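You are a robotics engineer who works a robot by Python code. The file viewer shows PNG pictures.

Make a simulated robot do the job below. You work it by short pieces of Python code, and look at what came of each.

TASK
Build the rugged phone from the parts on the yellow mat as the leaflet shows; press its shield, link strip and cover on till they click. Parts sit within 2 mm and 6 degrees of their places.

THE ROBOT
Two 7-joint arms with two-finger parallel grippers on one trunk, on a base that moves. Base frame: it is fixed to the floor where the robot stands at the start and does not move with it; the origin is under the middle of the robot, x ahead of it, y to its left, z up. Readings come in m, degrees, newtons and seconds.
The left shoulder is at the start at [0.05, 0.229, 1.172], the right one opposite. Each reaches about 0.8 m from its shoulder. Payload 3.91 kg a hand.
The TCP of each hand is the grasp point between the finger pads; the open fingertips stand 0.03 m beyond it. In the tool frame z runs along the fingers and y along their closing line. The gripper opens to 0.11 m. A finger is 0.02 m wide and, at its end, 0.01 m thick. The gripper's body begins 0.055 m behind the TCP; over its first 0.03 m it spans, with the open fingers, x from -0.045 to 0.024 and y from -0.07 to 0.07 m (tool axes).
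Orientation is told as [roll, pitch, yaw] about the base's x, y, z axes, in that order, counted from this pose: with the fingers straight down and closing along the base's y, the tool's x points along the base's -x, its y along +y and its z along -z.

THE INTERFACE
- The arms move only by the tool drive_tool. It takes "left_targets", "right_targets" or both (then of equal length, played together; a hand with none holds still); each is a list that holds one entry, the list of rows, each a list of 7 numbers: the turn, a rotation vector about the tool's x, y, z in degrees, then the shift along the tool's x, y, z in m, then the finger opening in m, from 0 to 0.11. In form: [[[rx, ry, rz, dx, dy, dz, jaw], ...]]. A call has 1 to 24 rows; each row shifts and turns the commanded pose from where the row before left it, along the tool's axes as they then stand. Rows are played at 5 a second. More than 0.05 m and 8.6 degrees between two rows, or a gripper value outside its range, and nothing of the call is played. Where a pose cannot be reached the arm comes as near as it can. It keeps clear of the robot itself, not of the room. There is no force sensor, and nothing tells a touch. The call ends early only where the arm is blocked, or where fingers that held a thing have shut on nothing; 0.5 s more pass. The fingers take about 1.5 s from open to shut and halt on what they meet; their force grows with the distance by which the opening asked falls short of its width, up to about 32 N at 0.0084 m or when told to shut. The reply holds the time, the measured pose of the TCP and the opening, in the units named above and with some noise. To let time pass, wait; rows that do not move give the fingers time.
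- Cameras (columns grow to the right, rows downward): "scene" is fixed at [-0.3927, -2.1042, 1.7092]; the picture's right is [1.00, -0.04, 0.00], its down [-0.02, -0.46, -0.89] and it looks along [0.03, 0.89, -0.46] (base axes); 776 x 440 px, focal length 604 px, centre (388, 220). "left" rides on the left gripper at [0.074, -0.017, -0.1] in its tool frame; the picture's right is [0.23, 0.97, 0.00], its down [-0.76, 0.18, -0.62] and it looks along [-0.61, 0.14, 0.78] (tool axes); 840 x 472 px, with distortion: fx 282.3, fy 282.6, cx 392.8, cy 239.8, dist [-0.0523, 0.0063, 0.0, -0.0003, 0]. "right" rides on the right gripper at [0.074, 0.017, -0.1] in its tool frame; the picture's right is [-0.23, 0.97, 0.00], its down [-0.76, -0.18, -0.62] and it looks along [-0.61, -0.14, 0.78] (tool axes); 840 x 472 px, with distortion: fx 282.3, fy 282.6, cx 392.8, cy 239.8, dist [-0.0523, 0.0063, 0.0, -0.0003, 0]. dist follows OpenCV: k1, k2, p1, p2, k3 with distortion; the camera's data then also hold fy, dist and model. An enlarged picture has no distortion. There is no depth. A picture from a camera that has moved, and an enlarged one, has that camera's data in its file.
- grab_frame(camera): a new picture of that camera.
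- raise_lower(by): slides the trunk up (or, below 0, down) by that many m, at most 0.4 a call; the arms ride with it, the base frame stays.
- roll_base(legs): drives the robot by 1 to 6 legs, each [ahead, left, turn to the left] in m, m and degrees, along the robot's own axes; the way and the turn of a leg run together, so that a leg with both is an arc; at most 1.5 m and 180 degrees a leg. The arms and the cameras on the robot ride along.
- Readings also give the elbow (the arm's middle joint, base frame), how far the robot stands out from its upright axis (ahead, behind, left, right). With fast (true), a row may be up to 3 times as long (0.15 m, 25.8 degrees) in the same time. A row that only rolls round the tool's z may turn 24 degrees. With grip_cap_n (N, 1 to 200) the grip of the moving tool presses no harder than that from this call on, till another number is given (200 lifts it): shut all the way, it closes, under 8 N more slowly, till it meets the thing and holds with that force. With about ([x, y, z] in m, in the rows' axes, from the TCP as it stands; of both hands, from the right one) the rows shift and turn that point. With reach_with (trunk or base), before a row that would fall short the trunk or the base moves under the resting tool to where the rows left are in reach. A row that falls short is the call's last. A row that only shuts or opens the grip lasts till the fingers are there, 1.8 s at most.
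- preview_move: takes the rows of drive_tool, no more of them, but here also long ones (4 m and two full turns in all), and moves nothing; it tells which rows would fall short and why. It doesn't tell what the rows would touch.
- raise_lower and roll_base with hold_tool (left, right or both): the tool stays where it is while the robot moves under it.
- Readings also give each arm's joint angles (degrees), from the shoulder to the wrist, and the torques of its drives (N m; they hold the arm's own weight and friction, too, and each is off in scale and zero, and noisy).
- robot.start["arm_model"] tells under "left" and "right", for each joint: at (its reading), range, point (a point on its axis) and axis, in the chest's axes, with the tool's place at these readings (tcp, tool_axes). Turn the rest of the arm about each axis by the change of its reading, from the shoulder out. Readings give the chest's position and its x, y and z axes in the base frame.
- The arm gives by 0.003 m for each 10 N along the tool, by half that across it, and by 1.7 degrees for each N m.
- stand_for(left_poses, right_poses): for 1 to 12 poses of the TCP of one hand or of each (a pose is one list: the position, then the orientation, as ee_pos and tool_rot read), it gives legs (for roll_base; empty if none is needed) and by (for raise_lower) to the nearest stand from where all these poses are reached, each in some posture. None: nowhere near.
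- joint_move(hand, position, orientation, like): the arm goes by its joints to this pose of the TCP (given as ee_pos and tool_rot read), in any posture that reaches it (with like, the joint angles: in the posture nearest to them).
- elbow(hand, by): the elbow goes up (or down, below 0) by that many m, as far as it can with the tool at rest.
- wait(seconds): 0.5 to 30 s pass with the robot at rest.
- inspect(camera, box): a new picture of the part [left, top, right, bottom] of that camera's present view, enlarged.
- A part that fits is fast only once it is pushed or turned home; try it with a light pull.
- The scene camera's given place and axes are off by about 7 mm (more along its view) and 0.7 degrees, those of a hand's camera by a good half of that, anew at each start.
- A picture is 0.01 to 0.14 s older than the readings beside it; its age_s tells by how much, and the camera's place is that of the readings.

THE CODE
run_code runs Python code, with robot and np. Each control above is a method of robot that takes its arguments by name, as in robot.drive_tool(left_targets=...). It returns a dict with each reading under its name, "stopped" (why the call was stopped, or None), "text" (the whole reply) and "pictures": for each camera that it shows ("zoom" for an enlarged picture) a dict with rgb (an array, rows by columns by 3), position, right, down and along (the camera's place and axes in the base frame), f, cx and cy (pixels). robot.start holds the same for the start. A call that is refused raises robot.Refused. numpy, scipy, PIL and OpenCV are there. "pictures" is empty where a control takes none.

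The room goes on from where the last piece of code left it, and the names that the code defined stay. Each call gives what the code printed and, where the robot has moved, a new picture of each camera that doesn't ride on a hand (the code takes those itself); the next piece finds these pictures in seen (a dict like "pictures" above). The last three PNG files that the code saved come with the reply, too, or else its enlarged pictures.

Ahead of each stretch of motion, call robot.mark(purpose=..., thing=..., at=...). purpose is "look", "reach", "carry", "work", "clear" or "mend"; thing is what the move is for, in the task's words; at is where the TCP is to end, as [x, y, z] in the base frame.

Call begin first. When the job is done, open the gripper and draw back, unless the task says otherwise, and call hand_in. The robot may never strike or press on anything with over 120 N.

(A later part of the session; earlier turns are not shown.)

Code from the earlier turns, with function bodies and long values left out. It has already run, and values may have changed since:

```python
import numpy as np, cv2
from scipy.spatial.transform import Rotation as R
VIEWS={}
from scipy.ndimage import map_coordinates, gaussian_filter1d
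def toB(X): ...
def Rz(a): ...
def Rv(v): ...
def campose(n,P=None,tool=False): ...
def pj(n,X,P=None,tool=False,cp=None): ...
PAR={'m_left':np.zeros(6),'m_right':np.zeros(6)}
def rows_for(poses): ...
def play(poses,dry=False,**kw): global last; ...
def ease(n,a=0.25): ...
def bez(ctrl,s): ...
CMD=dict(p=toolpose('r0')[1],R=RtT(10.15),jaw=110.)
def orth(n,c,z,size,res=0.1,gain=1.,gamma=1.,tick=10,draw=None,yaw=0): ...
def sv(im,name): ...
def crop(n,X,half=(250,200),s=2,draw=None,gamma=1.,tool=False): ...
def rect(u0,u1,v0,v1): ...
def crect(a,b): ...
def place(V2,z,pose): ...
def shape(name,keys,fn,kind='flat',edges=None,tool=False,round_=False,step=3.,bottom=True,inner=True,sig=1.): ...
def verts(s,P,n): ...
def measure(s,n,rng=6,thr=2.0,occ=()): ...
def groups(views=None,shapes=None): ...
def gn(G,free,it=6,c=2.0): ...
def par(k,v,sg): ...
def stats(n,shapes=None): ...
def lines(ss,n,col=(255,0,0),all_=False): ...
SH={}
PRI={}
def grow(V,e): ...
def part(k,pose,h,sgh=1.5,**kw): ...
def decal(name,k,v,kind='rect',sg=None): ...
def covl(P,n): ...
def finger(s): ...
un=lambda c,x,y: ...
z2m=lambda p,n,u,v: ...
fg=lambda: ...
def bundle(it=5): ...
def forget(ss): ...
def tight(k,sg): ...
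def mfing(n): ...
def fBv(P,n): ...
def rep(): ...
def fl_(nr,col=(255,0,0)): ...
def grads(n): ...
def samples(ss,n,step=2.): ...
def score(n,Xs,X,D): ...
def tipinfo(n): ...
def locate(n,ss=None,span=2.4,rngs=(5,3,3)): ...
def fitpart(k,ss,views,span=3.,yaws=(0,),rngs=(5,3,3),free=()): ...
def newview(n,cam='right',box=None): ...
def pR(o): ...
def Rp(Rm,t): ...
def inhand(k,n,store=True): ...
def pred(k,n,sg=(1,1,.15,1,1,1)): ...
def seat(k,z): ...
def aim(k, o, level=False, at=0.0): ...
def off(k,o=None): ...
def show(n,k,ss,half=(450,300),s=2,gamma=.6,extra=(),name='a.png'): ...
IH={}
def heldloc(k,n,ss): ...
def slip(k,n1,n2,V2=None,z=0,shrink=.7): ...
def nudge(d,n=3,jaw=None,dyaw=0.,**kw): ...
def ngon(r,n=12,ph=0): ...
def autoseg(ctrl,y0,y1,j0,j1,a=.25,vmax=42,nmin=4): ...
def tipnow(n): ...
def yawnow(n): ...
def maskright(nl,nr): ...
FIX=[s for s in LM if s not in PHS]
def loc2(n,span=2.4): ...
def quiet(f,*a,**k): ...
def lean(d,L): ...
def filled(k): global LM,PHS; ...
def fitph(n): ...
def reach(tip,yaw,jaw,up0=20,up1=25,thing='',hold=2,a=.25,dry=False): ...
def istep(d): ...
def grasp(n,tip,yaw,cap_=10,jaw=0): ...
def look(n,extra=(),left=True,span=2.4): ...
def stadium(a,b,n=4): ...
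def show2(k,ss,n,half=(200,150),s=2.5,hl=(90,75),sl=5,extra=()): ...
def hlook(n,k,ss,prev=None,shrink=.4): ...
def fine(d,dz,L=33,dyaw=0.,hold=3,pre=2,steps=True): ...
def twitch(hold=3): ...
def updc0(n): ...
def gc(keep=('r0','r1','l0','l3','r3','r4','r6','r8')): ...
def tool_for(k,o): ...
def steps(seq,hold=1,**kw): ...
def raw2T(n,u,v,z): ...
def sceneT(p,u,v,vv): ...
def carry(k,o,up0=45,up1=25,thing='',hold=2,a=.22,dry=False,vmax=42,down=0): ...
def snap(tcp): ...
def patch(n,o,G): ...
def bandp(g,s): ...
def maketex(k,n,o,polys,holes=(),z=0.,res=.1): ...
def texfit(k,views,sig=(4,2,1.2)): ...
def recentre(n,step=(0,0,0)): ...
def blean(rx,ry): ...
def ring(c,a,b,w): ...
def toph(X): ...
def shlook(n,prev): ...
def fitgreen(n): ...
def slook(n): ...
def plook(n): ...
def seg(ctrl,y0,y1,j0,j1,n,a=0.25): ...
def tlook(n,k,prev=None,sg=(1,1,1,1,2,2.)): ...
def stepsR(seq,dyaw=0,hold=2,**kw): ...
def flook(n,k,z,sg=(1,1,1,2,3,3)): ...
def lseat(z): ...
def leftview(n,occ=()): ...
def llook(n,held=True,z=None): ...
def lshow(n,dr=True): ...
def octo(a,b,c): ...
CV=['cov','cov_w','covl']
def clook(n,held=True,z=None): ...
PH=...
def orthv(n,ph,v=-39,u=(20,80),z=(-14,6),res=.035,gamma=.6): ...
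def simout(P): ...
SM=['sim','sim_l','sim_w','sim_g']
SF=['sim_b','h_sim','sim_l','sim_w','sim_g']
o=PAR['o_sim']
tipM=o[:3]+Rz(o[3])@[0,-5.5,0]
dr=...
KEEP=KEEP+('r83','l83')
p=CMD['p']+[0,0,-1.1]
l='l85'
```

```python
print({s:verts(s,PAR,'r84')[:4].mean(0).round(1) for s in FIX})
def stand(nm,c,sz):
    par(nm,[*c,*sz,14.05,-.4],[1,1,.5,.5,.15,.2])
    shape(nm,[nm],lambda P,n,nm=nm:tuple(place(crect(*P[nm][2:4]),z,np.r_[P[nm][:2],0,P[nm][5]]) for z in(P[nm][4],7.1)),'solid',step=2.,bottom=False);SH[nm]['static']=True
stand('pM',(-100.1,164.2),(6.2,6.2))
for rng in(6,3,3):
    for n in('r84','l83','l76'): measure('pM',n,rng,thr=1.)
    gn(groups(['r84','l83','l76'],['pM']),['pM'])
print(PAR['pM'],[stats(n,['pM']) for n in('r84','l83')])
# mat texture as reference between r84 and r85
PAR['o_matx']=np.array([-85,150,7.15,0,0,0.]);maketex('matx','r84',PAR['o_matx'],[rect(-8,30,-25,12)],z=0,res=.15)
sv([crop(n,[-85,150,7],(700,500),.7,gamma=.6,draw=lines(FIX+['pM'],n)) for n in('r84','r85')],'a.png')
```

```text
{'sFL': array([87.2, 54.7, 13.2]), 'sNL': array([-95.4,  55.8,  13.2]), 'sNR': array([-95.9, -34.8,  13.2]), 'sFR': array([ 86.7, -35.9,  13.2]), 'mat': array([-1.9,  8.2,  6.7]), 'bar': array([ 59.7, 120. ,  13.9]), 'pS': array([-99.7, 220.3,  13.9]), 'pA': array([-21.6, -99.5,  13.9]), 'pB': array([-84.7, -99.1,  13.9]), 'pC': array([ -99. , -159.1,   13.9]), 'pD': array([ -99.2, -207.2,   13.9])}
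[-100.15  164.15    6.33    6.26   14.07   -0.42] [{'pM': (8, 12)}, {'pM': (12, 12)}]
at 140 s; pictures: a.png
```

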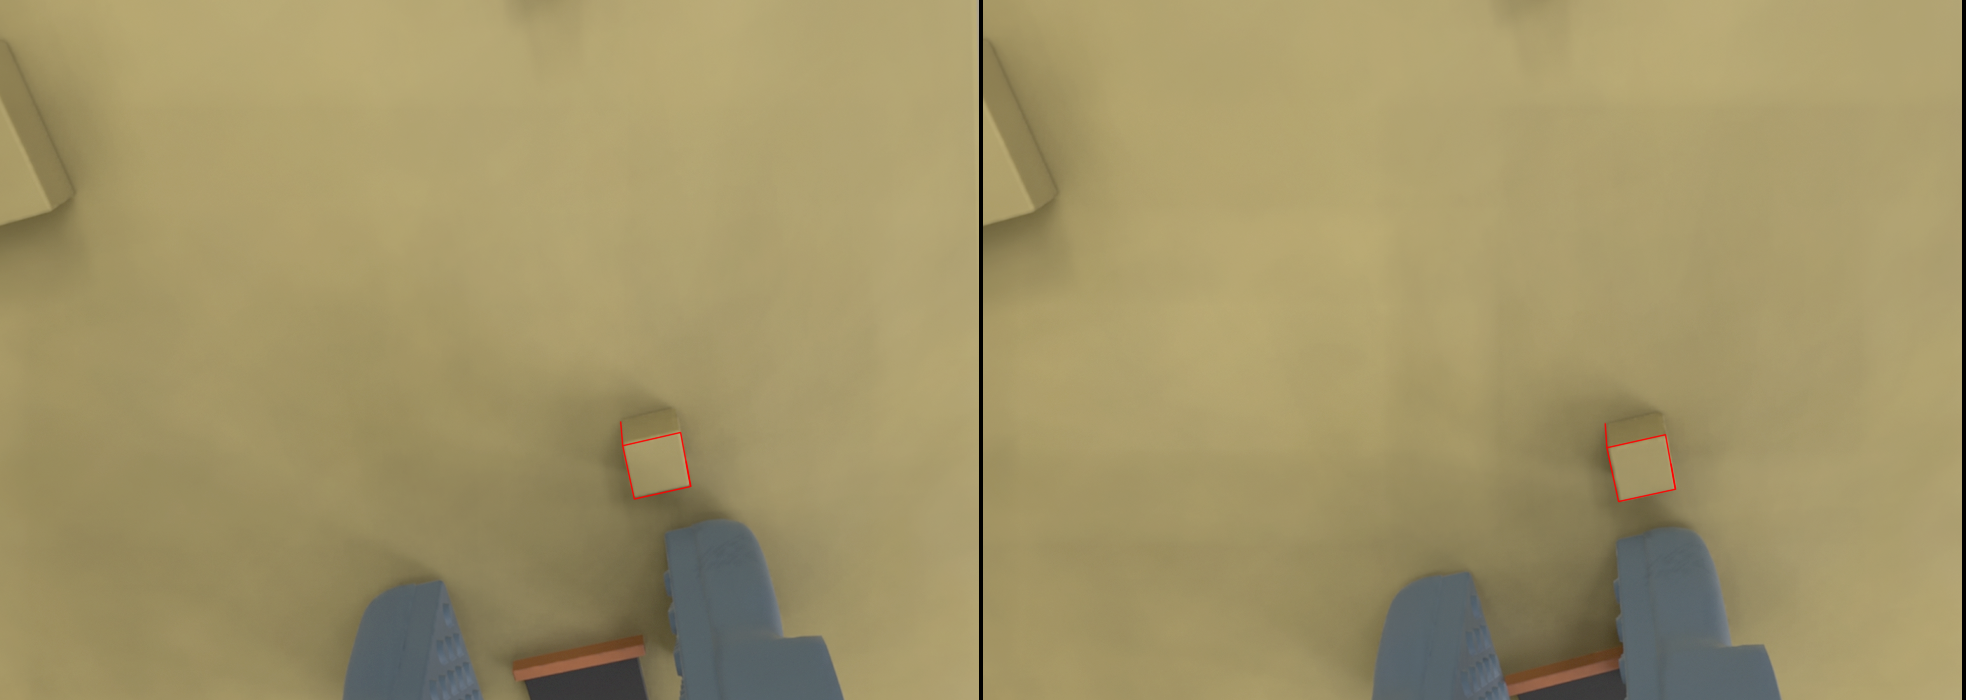

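```python
stand('pH',(-42.7,117.6),(20,14.5));PRI['pH']=(PAR['pH'].copy(),np.array([1,1,2,2,.15,.2]));SH['pH']['bottom']=True;SH['pM']['bottom']=True
for rng in(12,6,3,3):
    for n in('l83','l76','r84'): measure('pH',n,rng,thr=1.)
    gn(groups(['r84','l83','l76'],['pH']),['pH'],c=max(2,rng/1.5))
print(PAR['pH'],[stats(n,['pH']) for n in('r84','l83')])
FIX+=['pM','pH']
PAR['v_r85'][:3]=[0,-.3,.55];print(locate('r85',FIX,span=0,rngs=(5,3,3)))
maskright('l85','r85');print(locate('l85',FIX,span=0,rngs=(4,3)))
par('o_sim',[-86,190.2,9.3,2.8,0,0],(1,1,1,3,3,3));fitpart('sim',SM,['r85','l85'],span=1.5,yaws=(-.5,0,.5),rngs=(6,4,3,3));inhand('sim','r85')
sv([crop('r85',o[:3]+[0,10,0],(200,230),2.5,gamma=.6,draw=lines(SM,'r85')),crop(l,o[:3]+[0,10,0],(90,110),5,gamma=.6,draw=lines(SM,l))],'a.png')
```

```text
[-41.93 118.59  20.26  13.58  13.79  -0.31] [{'pH': (26, 37)}, {'pH': (34, 46)}]
r85 inl 47 / 62 d [ 0.14 -0.51  0.7   0.09  0.04 -0.06] sd [0.03 0.03 0.05 0.06 0.05 0.02]
   tip [-85.96 184.39   7.49] tip-cmd [-0.49  0.29  1.59] rot-cmd [ 0.06  0.02 -0.11]
{'mat': (11, 11), 'pM': (10, 14), 'pH': (26, 37)}
l85 inl 105 / 192 d [-0.46  0.19  0.01  0.    0.11  0.04] sd [0.11 0.07 0.13 0.02 0.02 0.01]
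{'sFL': (3, 12), 'sNL': (12, 12), 'sNR': (12, 12), 'mat': (51, 64), 'bar': (1, 23), 'pS': (15, 16), 'pA': (5, 5), 'pM': (1, 2), 'pH': (5, 46)}
sim [-85.95 190.85   9.92   2.31  -0.59  -1.63] sd [0.03 0.01 0.03 0.09 0.07 0.23] [{'sim': (11, 11), 'sim_l': (15, 15), 'sim_w': (9, 9), 'sim_g': (7, 7)}, {'sim': (16, 19), 'sim_l': (2, 2), 'sim_w': (15, 15), 'sim_g': (10, 10)}] {}
   in hand [ -6.47   0.04  -2.42 -87.2   -1.66   0.64]
at 140 s; pictures: a.png
```

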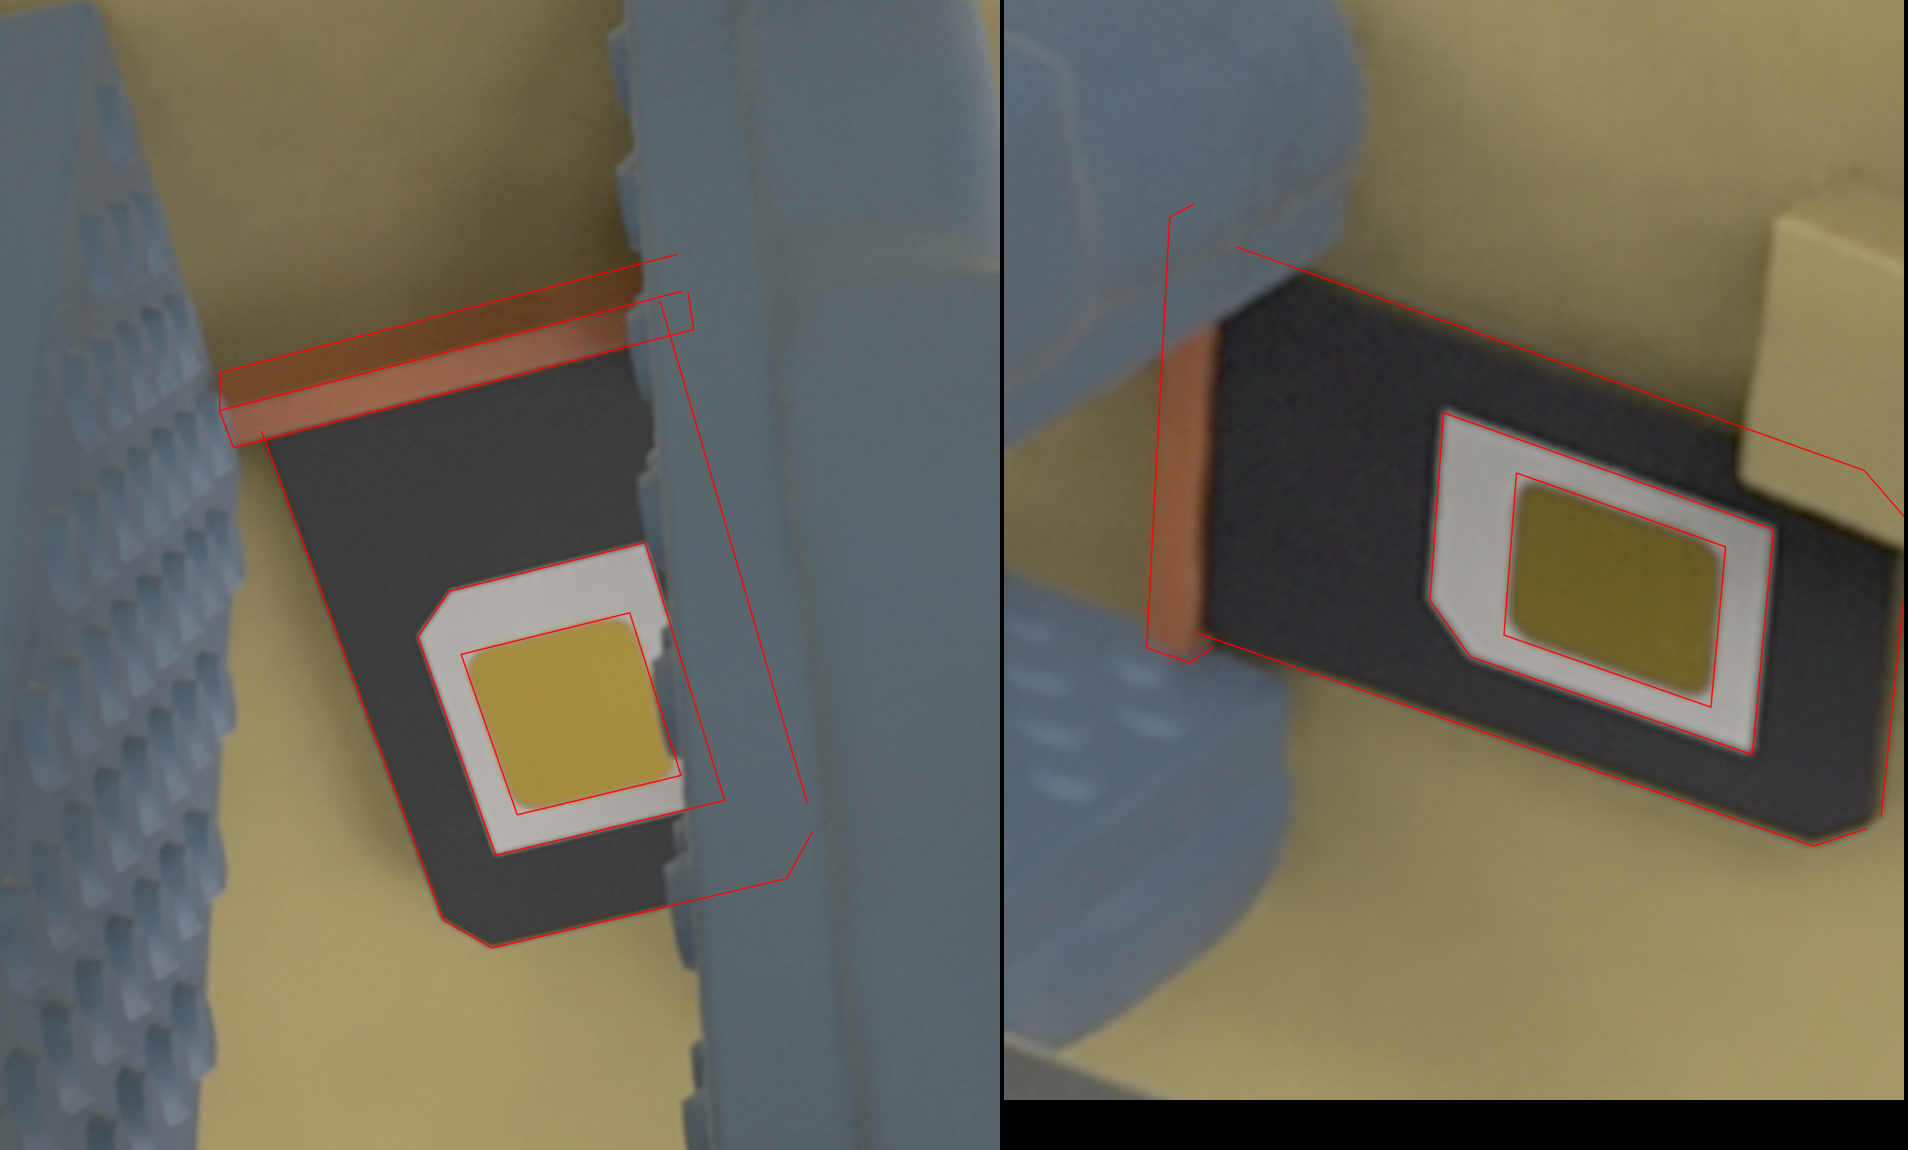

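```python
PAR['ph'][:]=[-5.77,8.45,32.2,-.36]
def sseat(gap): return np.r_[place(np.array([[52.5,-39-gap-25.83]]),-4.1,PAR['ph'])[0],PAR['ph'][3],0,0]
def tool_full(k,o): Rt=pR(o)@IH[k][0].T;return o[:3]-Rt@IH[k][1],Rt
tg,Rf=tool_full('sim',sseat(11));tg=snap(tg);p0=CMD['p'].copy();R_0=CMD['R'];rv=np.degrees(R.from_matrix(Rf@R_0.T).as_rotvec());print(tg,rv)
ctrl=[p0,p0+[1,0,45],p0+[10,0,70],tg+[0,-8,60],tg+[0,-8,35],tg+[0,-3,8],tg]
ps=[(bez(ctrl,s),Rv(rv*min(1,s*1.15))@R_0,0) for s in ease(18,.22)]
for p,Rm,j in ps:
    nose=p+Rm@(IH['sim'][1]+IH['sim'][0]@[0,25.8,-1.8]);print(p.round(1),'nose',toph(nose).round(1))
print(robot.preview_move(right_targets=[rows_for(ps)])['text'])
```

```text
[ 46.56 -74.95  55.29] [ 0.69  1.64 -2.78]
[-85.4 184.1  38.3] nose [-82.  207.4 -23.6]
[-85.  183.9  45.2] nose [-81.5 207.2 -16.7]
[-83.3 181.8  55.8] nose [-79.8 205.1  -6. ]
[-77.8 172.8  68.7] nose [-74.2 196.1   6.8]
[-66.8 152.5  80.4] nose [-63.  176.   18.6]
[-51.5 122.5  89.1] nose [-47.4 146.1  27.4]
[-33.4  85.9  94.7] nose [-29.  109.7  33. ]
[-14.4  46.8  97.3] nose [-9.7 70.7 35.6]
[ 3.6  9.4 97. ] nose [ 8.6 33.5 35.3]
[ 19.  -22.8  94. ] nose [24.2  1.4 32.3]
[ 31.  -47.6  88.8] nose [ 36.4 -23.3  27.2]
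[ 39.1 -64.2  82. ] nose [ 44.7 -39.9  20.5]
[ 43.8 -73.3  74.4] nose [ 49.5 -48.8  12.9]
[ 45.9 -76.5  66.8] nose [ 51.7 -52.    5.3]
[ 46.5 -76.4  60.8] nose [ 52.3 -51.9  -0.7]
[ 46.6 -75.6  57.4] nose [ 52.3 -51.1  -4.1]
[ 46.6 -75.1  55.7] nose [ 52.3 -50.6  -5.7]
[ 46.6 -75.   55.3] nose [ 52.3 -50.5  -6.2]
every row is in reach
at 140 s; pictures: scene
```

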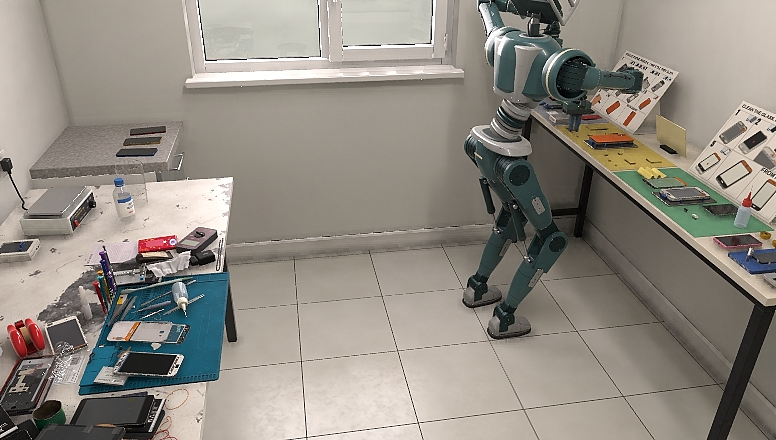

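```python
robot.mark(purpose='carry',thing='SIM tray',at=list(toB(tg)))
play(ps+ps[-1:]*3)
# the cover is now part of the phone
def covpose(P): return np.r_[P['ph'][:2],P['ph'][2]+3.73,P['ph'][3],0,0]
for s in CV:
    f0=SH[s]['fn'];shape('P'+s,['ph'],lambda P,n,f0=f0:f0({**P,'o_cov':covpose(P)},n),SH[s]['kind'],edges=SH[s]['edges'],step=SH[s]['step'],bottom=False);SH['P'+s]['static']=True
par('slot',[52.5,7.75,-3.75,-6.25],[.1,.1,.1,.1])
def side(P,pts): return np.array([[u,-39,z] for u,z in pts])@Rz(P['ph'][3]).T+P['ph'][:3]
shape('slot',['ph','slot'],lambda P,n:(side(P,(lambda c,a,t,b:[(c-a,b),(c+a,b),(c+a,t),(c-a,t)])(*P['slot'])),None),edges=[1,2,3],step=1.5)
shape('band',['ph'],lambda P,n:(side(P,[(-70,0),(70,0),(70,-6.25),(61,-6.25),(33,-6.25),(26,-6.25)]),None),edges=[0,2,4],step=4)
PHS2=['Pcovl','Pcov_w','slot','band']
def simlook(n,left=True):
    newview(n);quiet(locate,n,FIX+PHS2);pred('sim',n);VIEWS[n]['occ']=[pj(n,verts(s,PAR,n)) for s in('sim','sim_l')];vs=[n]
    if left:
        l='l'+n[1:];newview(l,'left');PAR['v_'+l]=PAR['v_l83'].copy();PRI['v_'+l]=(PAR['v_l83'].copy(),np.array([.5,.3,.3,.05,.05,.05]));maskright(l,n);vs.append(l)
    PRI['ph']=(PAR['ph'].copy(),np.array([.3,.3,1e-4,.1]))
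    for rng in(5,3):
        for v in vs:
            for s in FIX+(PHS2 if v==n else PHS2[:2]): measure(s,v,rng)
        gn(groups(vs,FIX+PHS2),['ph']+['v_'+v for v in vs],c=max(2,rng/1.5))
    print('ph',PAR['ph'],[stats(v,FIX+PHS2) for v in vs]);tipinfo(n);updc0(n)
    pred('sim',n,(.3,.3,.3,1,1,1) if left else (.3,.3,.05,1,.3,.3));fitpart('sim',SM,vs,span=0,rngs=(5,3,3));inhand('sim',n);simoff()
def simoff():
    m=PAR['o_sim']
    for nm,x in(('nose',[0,25.83,-.9]),('lip',[0,0,-.9])): print('  ',nm,'centre - slot centre',toph(m[:3]+pR(m)@x)-[52.5,-39,-5])
    print('   yaw',round(m[3]-PAR['ph'][3],2),'tilt',m[4:])
SH['slot']['static']=SH['band']['static']=True
simlook('r86')
c=PAR['o_sim'][:3]+[0,20,0]
sv([crop('r86',c,(200,230),2.5,gamma=.6,draw=lines(SM,'r86')+lines(PHS2,'r86',(0,255,0))),crop('l86',c,(90,110),5,gamma=.6,draw=lines(SM,'l86'))],'a.png')
```

```text
t 144.4 stopped None cmd [ 46.56 -74.95  55.29] ee [ 45.75 -75.4   56.2 ] [1.2, -0.5, 95.0] w 0.0167 q [85.0, 41.2, -103.9, 101.4, 84.2, -73.9, -15.5] tq [15.83, -0.03, 7.78, -0.09, 0.05, -0.02, -0.01] trunk [-0.392, 0.111]
ph [-5.81  8.38 32.2  -0.31] [{'sNR': (10, 12), 'mat': (20, 20), 'pA': (13, 16), 'pB': (16, 20), 'Pcovl': (11, 11), 'slot': (1, 4), 'band': (9, 26)}, {'sFL': (12, 12), 'sNL': (12, 12), 'sNR': (12, 12), 'mat': (63, 63), 'bar': (23, 23), 'pS': (16, 16), 'pA': (5, 5), 'pM': (13, 16), 'pH': (31, 46), 'Pcovl': (55, 55), 'Pcov_w': (25, 25)}]
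   tip [ 46.24 -75.13  26.11] tip-cmd [ 0.53 -0.56  0.8 ] rot-cmd [-0.21 -0.27  0.13]
   base [686.98 126.87 871.1 ] cmd [686.53 127.26 870.29] act-aim [-0.02 -1.13  1.1 ]
sim [ 46.58 -68.73  28.64  -0.47  -0.67  -0.29] sd [0.02 0.01 0.02 0.08 0.06 0.16] [{'sim': (11, 11), 'sim_l': (15, 15), 'sim_w': (9, 9), 'sim_g': (8, 8)}, {'sim': (22, 23), 'sim_l': (5, 9), 'sim_w': (15, 15), 'sim_g': (10, 10)}] {}
   in hand [ -6.42   0.05  -2.48 -87.44  -1.7    1.1 ]
   nose centre - slot centre [  0.39 -12.01   0.24]
   lip centre - slot centre [  0.32 -37.84   0.54]
   yaw -0.16 tilt [-0.67 -0.29]
at 144 s; pictures: scene, a.png
```

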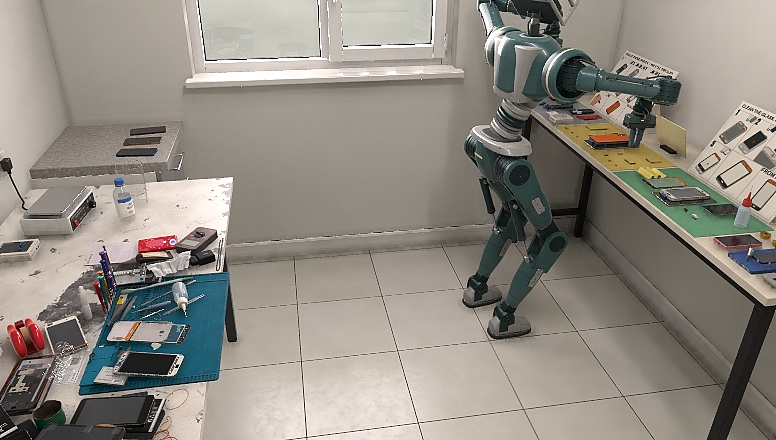

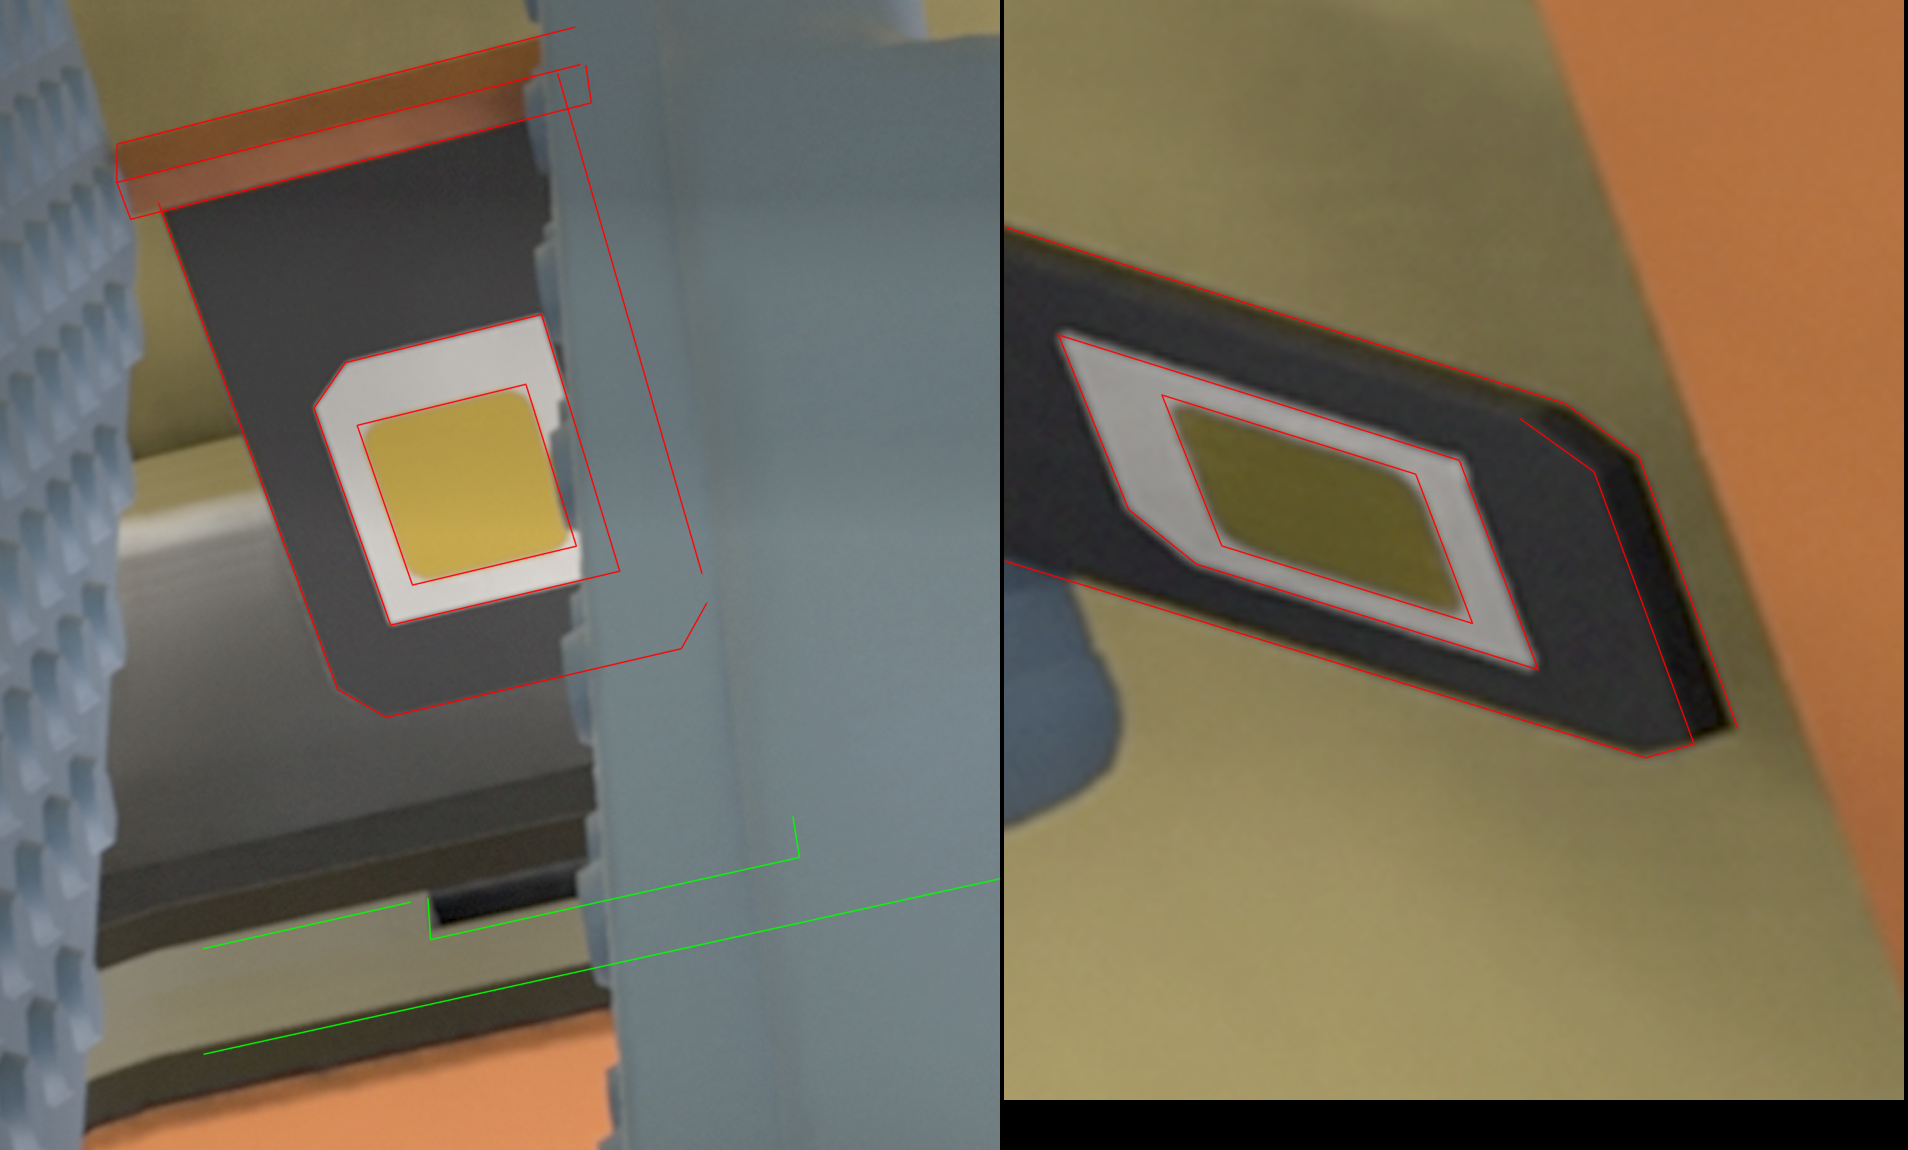

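```python
ims=[orthv('r86',PAR['ph'],u=(44,76),z=(-11,6),res=.025),orthv('r86',PAR['ph'],u=(-10,6),z=(-11,6),res=.025)]
sv(ims,'a.png')
def prof(n,ph,u0,u1,v=-39):
    zz=np.arange(-11,6,.02);uu=np.linspace(u0,u1,40);U,Z=np.meshgrid(uu,zz);X=np.stack([U,U*0+v,Z],-1)@Rz(ph[3]).T+np.array(ph[:3])
    uv=pj(n,X).astype(np.float32);im=cv2.remap(VIEWS[n]['rgb'],uv[...,0],uv[...,1],cv2.INTER_LINEAR).astype(float);p=((im/255)**2.2).mean(1)
    g=np.linalg.norm(gaussian_filter1d(p,5,axis=0,order=1),axis=1);return [(round(zz[i],2),round(g[i]*1e3,1)) for i in range(1,len(g)-1) if g[i]>g[i-1] and g[i]>=g[i+1] and g[i]>g.max()*.12]
for n,ph in(('r86',PAR['ph']),('r56',PH['r56'])):
    for u in((55.5,59),(62,70),(-8,4)): print(n,u,prof(n,ph,*u))
print(campose('r86')[1])
```

```text
r86 (55.5, 59) [(np.float64(-4.16), np.float64(4.9)), (np.float64(-0.48), np.float64(4.6)), (np.float64(2.56), np.float64(4.9)), (np.float64(3.84), np.float64(10.5))]
r86 (62, 70) [(np.float64(-6.66), np.float64(5.1)), (np.float64(-0.54), np.float64(5.2)), (np.float64(2.54), np.float64(5.0)), (np.float64(3.86), np.float64(11.0))]
r86 (-8, 4) [(np.float64(-6.22), np.float64(5.4)), (np.float64(-0.1), np.float64(6.2)), (np.float64(2.64), np.float64(6.6)), (np.float64(3.74), np.float64(7.5))]
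r56 (55.5, 59) [(np.float64(-5.72), np.float64(1.1)), (np.float64(-5.0), np.float64(0.7)), (np.float64(-3.62), np.float64(5.1)), (np.float64(-0.04), np.float64(4.7))]
r56 (62, 70) [(np.float64(-6.06), np.float64(3.7)), (np.float64(-0.06), np.float64(3.6)), (np.float64(2.24), np.float64(0.5))]
r56 (-8, 4) [(np.float64(-6.04), np.float64(6.4)), (np.float64(-0.04), np.float64(6.8))]
[  27.96 -148.43  155.92]
at 144 s; pictures: a.png
```

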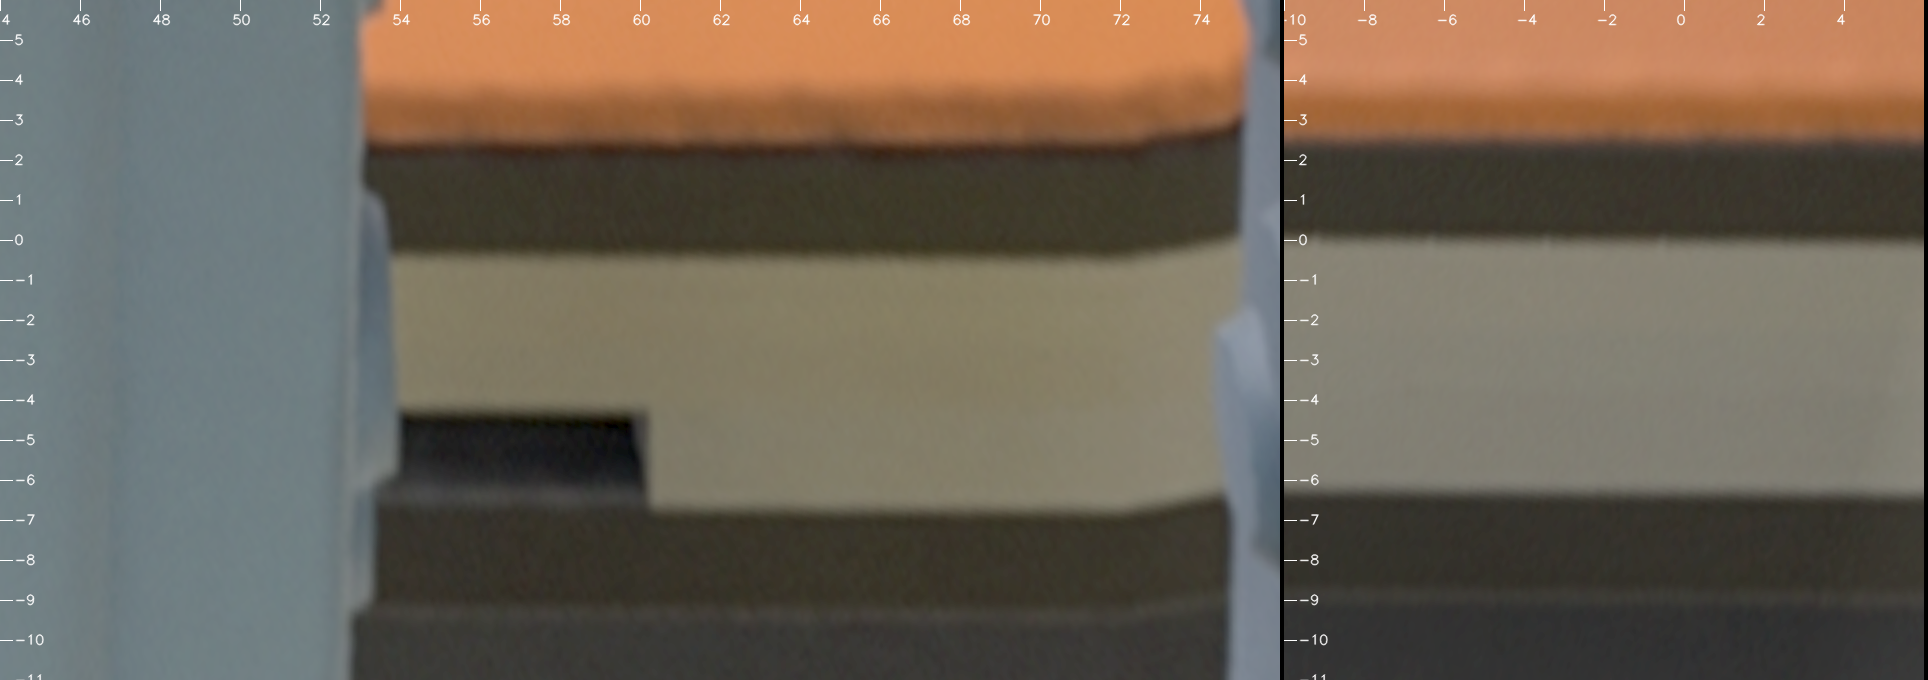

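```python
par('cvo',[0,0,.37],[.15,.15,.1]);PAR['ph'][3]=-.68
def covpose(P): return np.r_[P['ph'][:2]+P['cvo'][:2],P['ph'][2]+3.73,P['ph'][3]+P['cvo'][2],0,0]
for s in CV: SH['P'+s]['keys']=['ph','cvo']
par('slot',[52.5,7.75,-3.8,-6.28],[1e-4,1e-4,.1,1e-4]);PRI['ph']=(np.array([-5.8,8.33,32.2,-.64]),np.array([.2,.2,1e-4,.1]))
vs=['r86','l86']
for rng in(4,3):
    for v in vs:
        for s in FIX+(PHS2 if v=='r86' else PHS2[:2]): measure(s,v,rng)
    gn(groups(vs,FIX+PHS2),['ph','cvo','slot']+['v_'+v for v in vs])
print(PAR['ph'],PAR['cvo'],PAR['slot'],stats('r86',FIX+PHS2));tipinfo('r86')
fitpart('sim',SM,vs,span=0,rngs=(3,3),free=['h_sim']);inhand('sim','r86');simoff()
sv([crop('r86',c,(200,230),2.5,gamma=.6,draw=lines(SM,'r86')+lines(PHS2,'r86',(0,255,0)))],'a.png')
```

```text
[-5.73  8.33 32.2  -0.68] [-0.06  0.03  0.4 ] [52.5   7.75 -3.83 -6.28] {'sNR': (10, 12), 'mat': (20, 20), 'pA': (13, 16), 'pB': (16, 20), 'Pcovl': (11, 11), 'slot': (4, 4), 'band': (26, 26)}
   tip [ 46.24 -75.12  26.09] tip-cmd [ 0.53 -0.55  0.78] rot-cmd [-0.22 -0.27  0.13]
sim [ 46.58 -68.73  28.63  -0.49  -0.7   -0.39] sd [0.02 0.01 0.02 0.08 0.06 0.17] [{'sim': (11, 11), 'sim_l': (15, 15), 'sim_w': (9, 9), 'sim_g': (8, 8)}, {'sim': (23, 23), 'sim_l': (5, 9), 'sim_w': (15, 15), 'sim_g': (10, 10)}] {'h_sim': array([1.74, 0.  ])}
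   in hand [ -6.42   0.06  -2.49 -87.46  -1.8    1.11]
   nose centre - slot centre [  0.64 -11.63   0.21]
   lip centre - slot centre [  0.73 -37.45   0.53]
   yaw 0.18 tilt [-0.7  -0.39]
at 144 s; pictures: a.png
```

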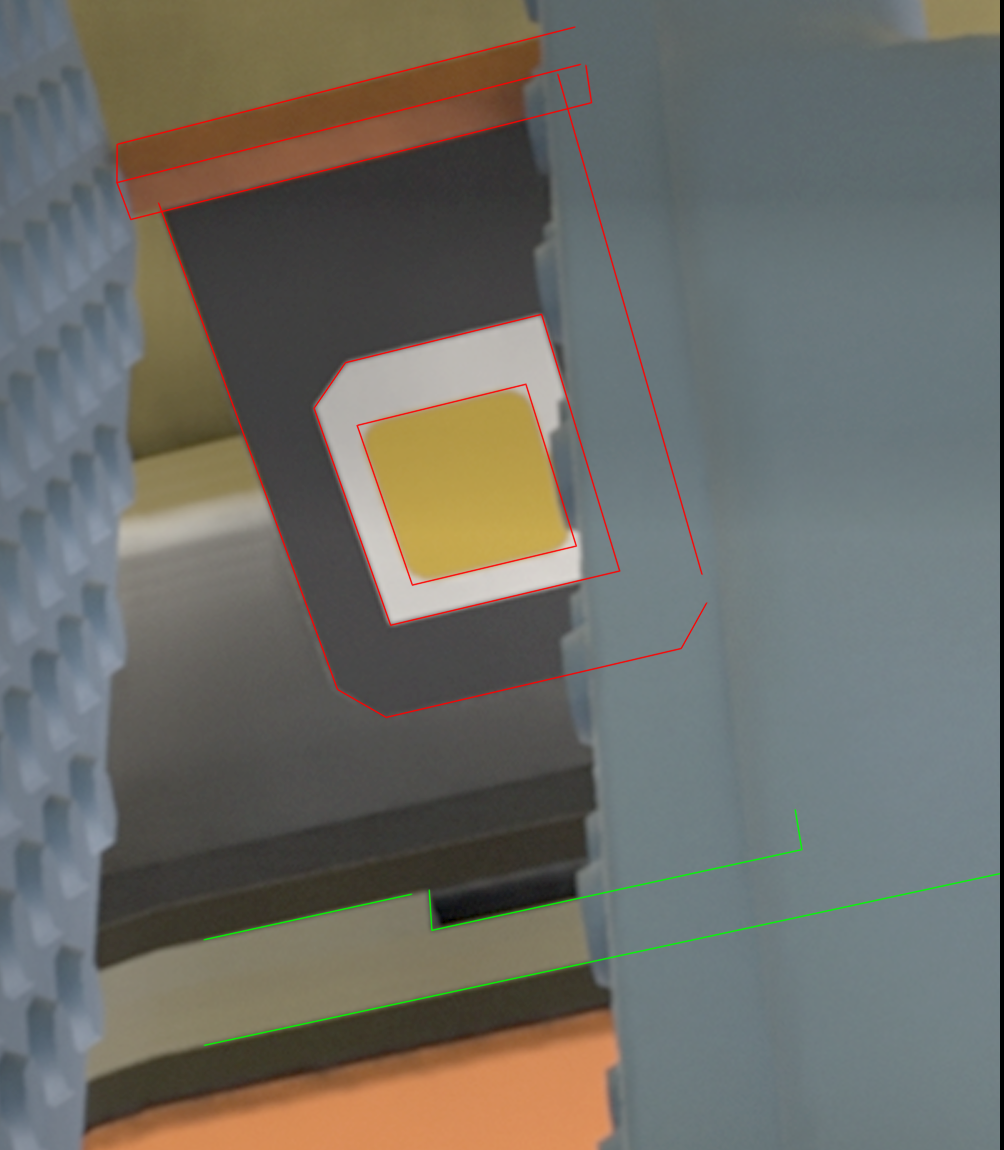

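```python
def simoff():
    m=PAR['o_sim']
    for nm,x in(('nose',[0,25.83,-.87]),('lip',[0,0,-.87])): print('  ',nm,'centre - slot centre',toph(m[:3]+pR(m)@x)-[52.5,-39,-5.05])
    print('   yaw',round(m[3]-PAR['ph'][3],2),'tilt',m[4:])
def slide(d,n,rv=(0,0,0),hold=2,**kw):
    d=Rz(PAR['ph'][3])@np.array(d,float);t0=CMD['p']+30*CMD['R'][:,2];R_0=CMD['R'];ps=[]
    for s in ease(n,.25):
        Rm=Rv(np.array(rv)*s)@R_0;ps.append((t0+d*s-30*Rm[:,2],Rm,CMD['jaw']))
    return play(ps+ps[-1:]*hold,**kw)
robot.mark(purpose='carry',thing='SIM tray',at=list(toB(CMD['p']+[0,32,0])))
slide((-.5,9.6,-.3),4)
simlook('r87',left=False)
def simshow(n): 
    c=PAR['o_sim'][:3]+[0,20,0];sv([crop(n,c,(160,200),3,gamma=.6,draw=lines(SM,n)+lines(PHS2,n,(0,255,0))),crop(n,c,(160,200),3,gamma=.5)],'a.png')
simshow('r87')
```

```text
t 145.7 stopped None cmd [ 46.17 -65.35  54.99] ee [ 45.74 -64.7   55.6 ] [1.2, -0.5, 94.9] w 0.0167 q [84.8, 39.6, -103.6, 100.9, 84.1, -74.1, -14.3] tq [15.52, -0.77, 7.81, -0.14, 0.05, 0.03, -0.02] trunk [-0.392, 0.111]
ph [-5.9   8.43 32.2  -0.66] [{'sNR': (10, 12), 'mat': (20, 20), 'pA': (15, 16), 'pB': (19, 20), 'Pcovl': (20, 20), 'slot': (1, 2), 'band': (27, 27)}]
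   tip [ 45.03 -64.97  26.26] tip-cmd [-0.29 -0.01  1.25] rot-cmd [-0.2  -0.28  0.09]
   base [684.37 136.75 871.25] cmd [684.81 136.72 869.99] act-aim [-0.63 -0.25  1.25]
sim [ 45.4  -58.57  28.79  -0.46  -0.7   -0.12] sd [0.03 0.03 0.05 0.1  0.08 0.21] [{'sim': (9, 11), 'sim_l': (15, 15), 'sim_w': (9, 9), 'sim_g': (8, 8)}] {}
   in hand [ -6.44   0.03  -2.48 -87.4   -1.52   1.16]
   nose centre - slot centre [-0.52 -1.58  0.45]
   lip centre - slot centre [ -0.42 -27.41   0.77]
   yaw 0.2 tilt [-0.7  -0.12]
at 146 s; pictures: scene, a.png
```

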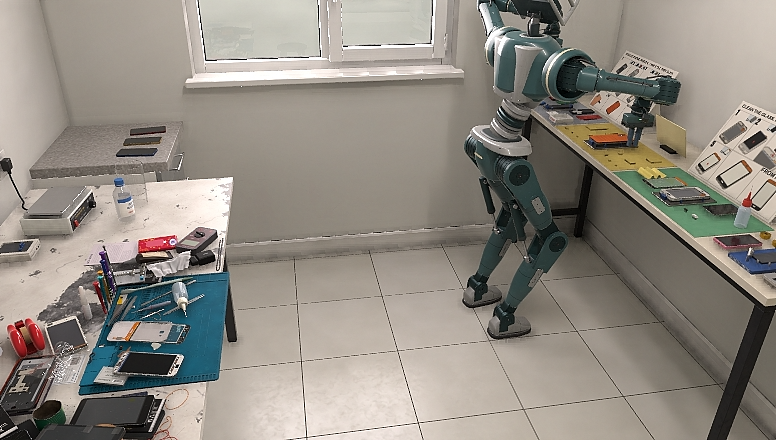

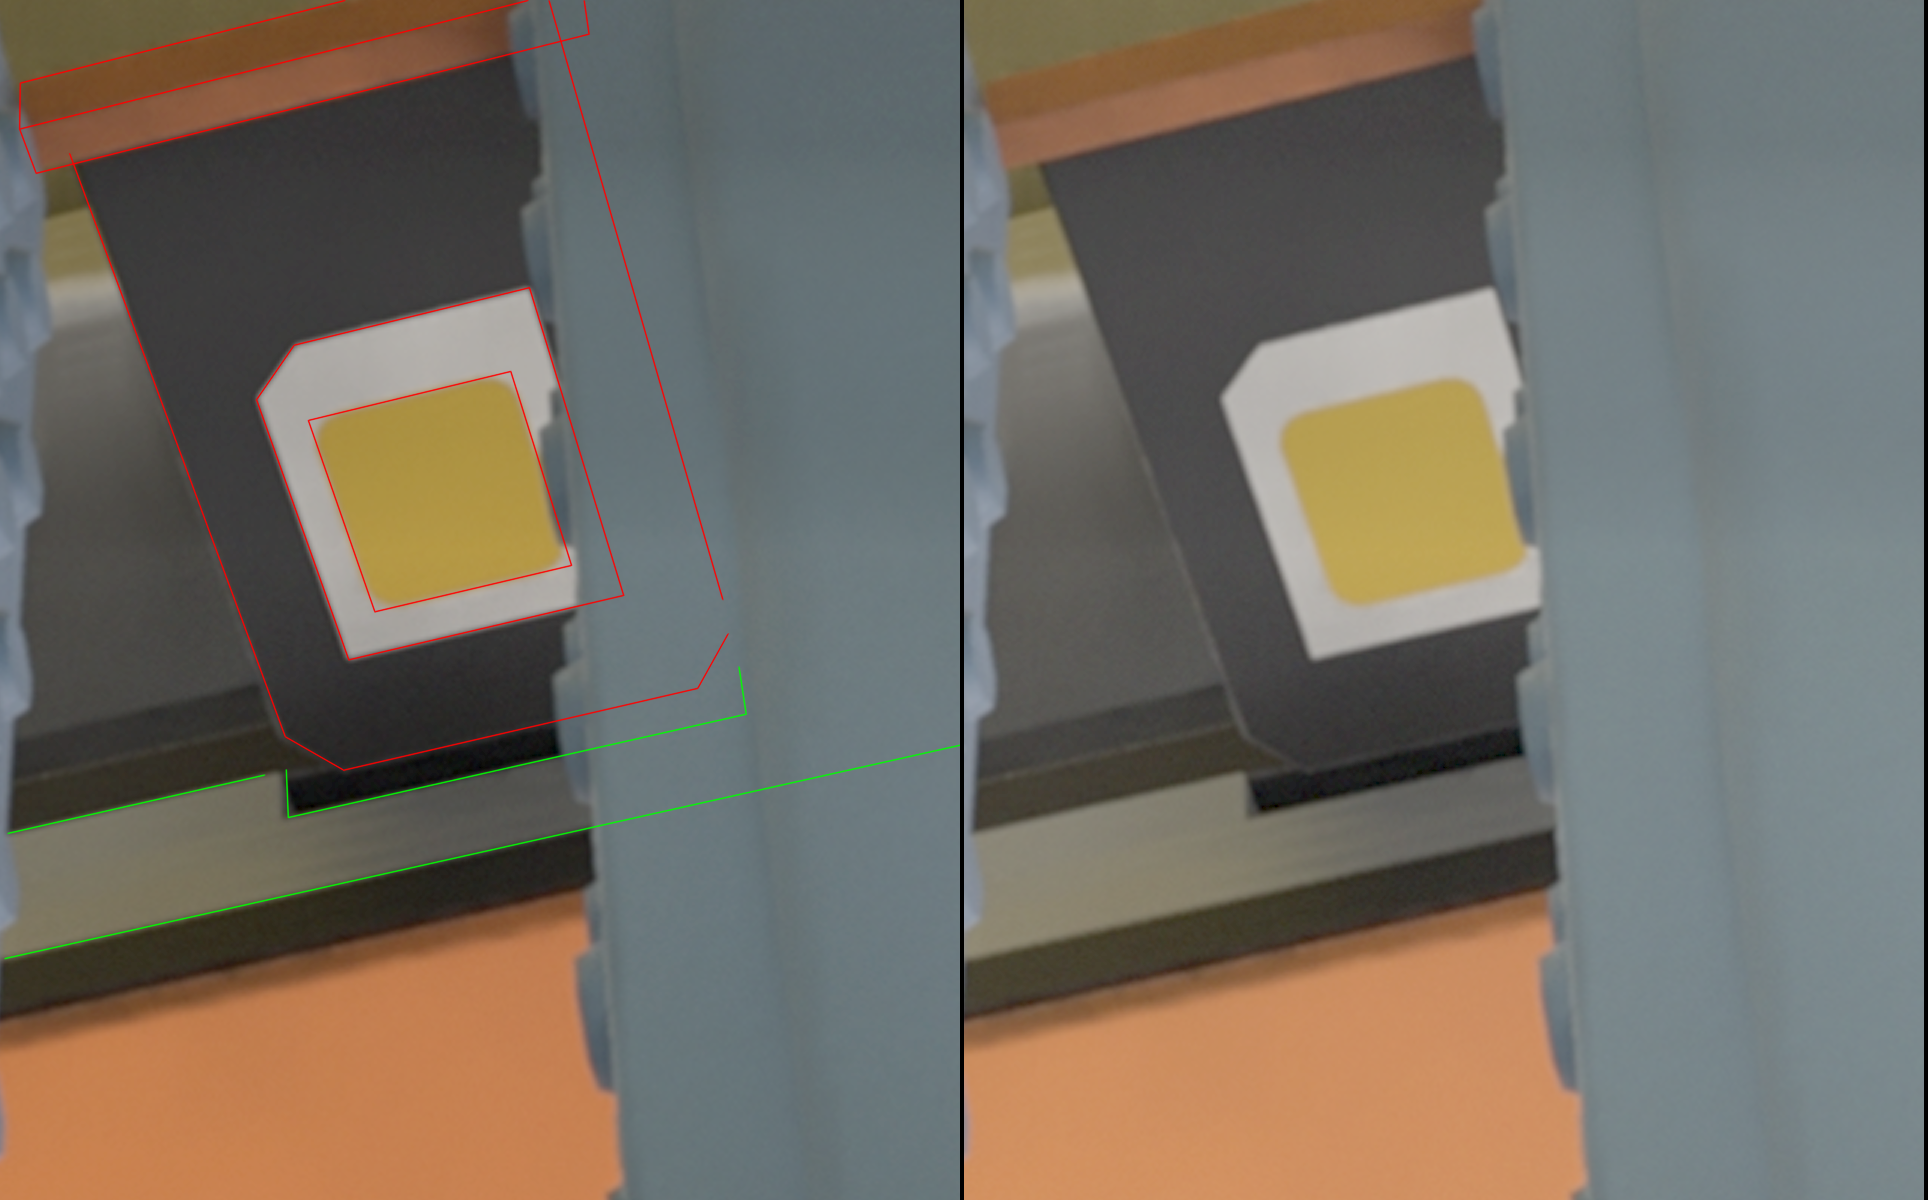

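```python
slide((.4,.2,-1.1),1,rv=(.7,0,0))
simlook('r88',left=False);simshow('r88')
```

```text
t 146.4 stopped None cmd [ 46.57 -65.52  53.89] ee [ 45.77 -63.79  55.4 ] [1.7, -1.6, 94.9] w 0.0167 q [84.5, 40.0, -103.2, 100.8, 84.6, -73.4, -15.1] tq [15.21, -0.06, 8.12, 0.0, 0.05, 0.09, -0.04] trunk [-0.392, 0.111]
ph [-5.91  8.44 32.2  -0.65] [{'sNR': (10, 12), 'mat': (20, 20), 'pA': (15, 16), 'pB': (17, 20), 'Pcovl': (22, 22), 'band': (27, 27)}]
   tip [ 45.32 -63.62  25.73] tip-cmd [-0.4   1.14  1.82] rot-cmd [0.19 0.01 0.15]
   base [684.69 137.58 870.71] cmd [685.24 136.6  868.89] act-aim [-0.31  0.58  1.71]
sim [ 45.69 -57.26  28.37  -0.41   0.42   0.26] sd [0.03 0.03 0.05 0.1  0.08 0.21] [{'sim': (8, 11), 'sim_l': (15, 15), 'sim_w': (9, 9), 'sim_g': (8, 8)}] {}
   in hand [ -6.44   0.03  -2.47 -87.41  -1.43   1.13]
   nose centre - slot centre [-0.27 -0.28  0.54]
   lip centre - slot centre [ -0.16 -26.1    0.35]
   yaw 0.25 tilt [0.42 0.26]
at 146 s; pictures: scene, a.png
```

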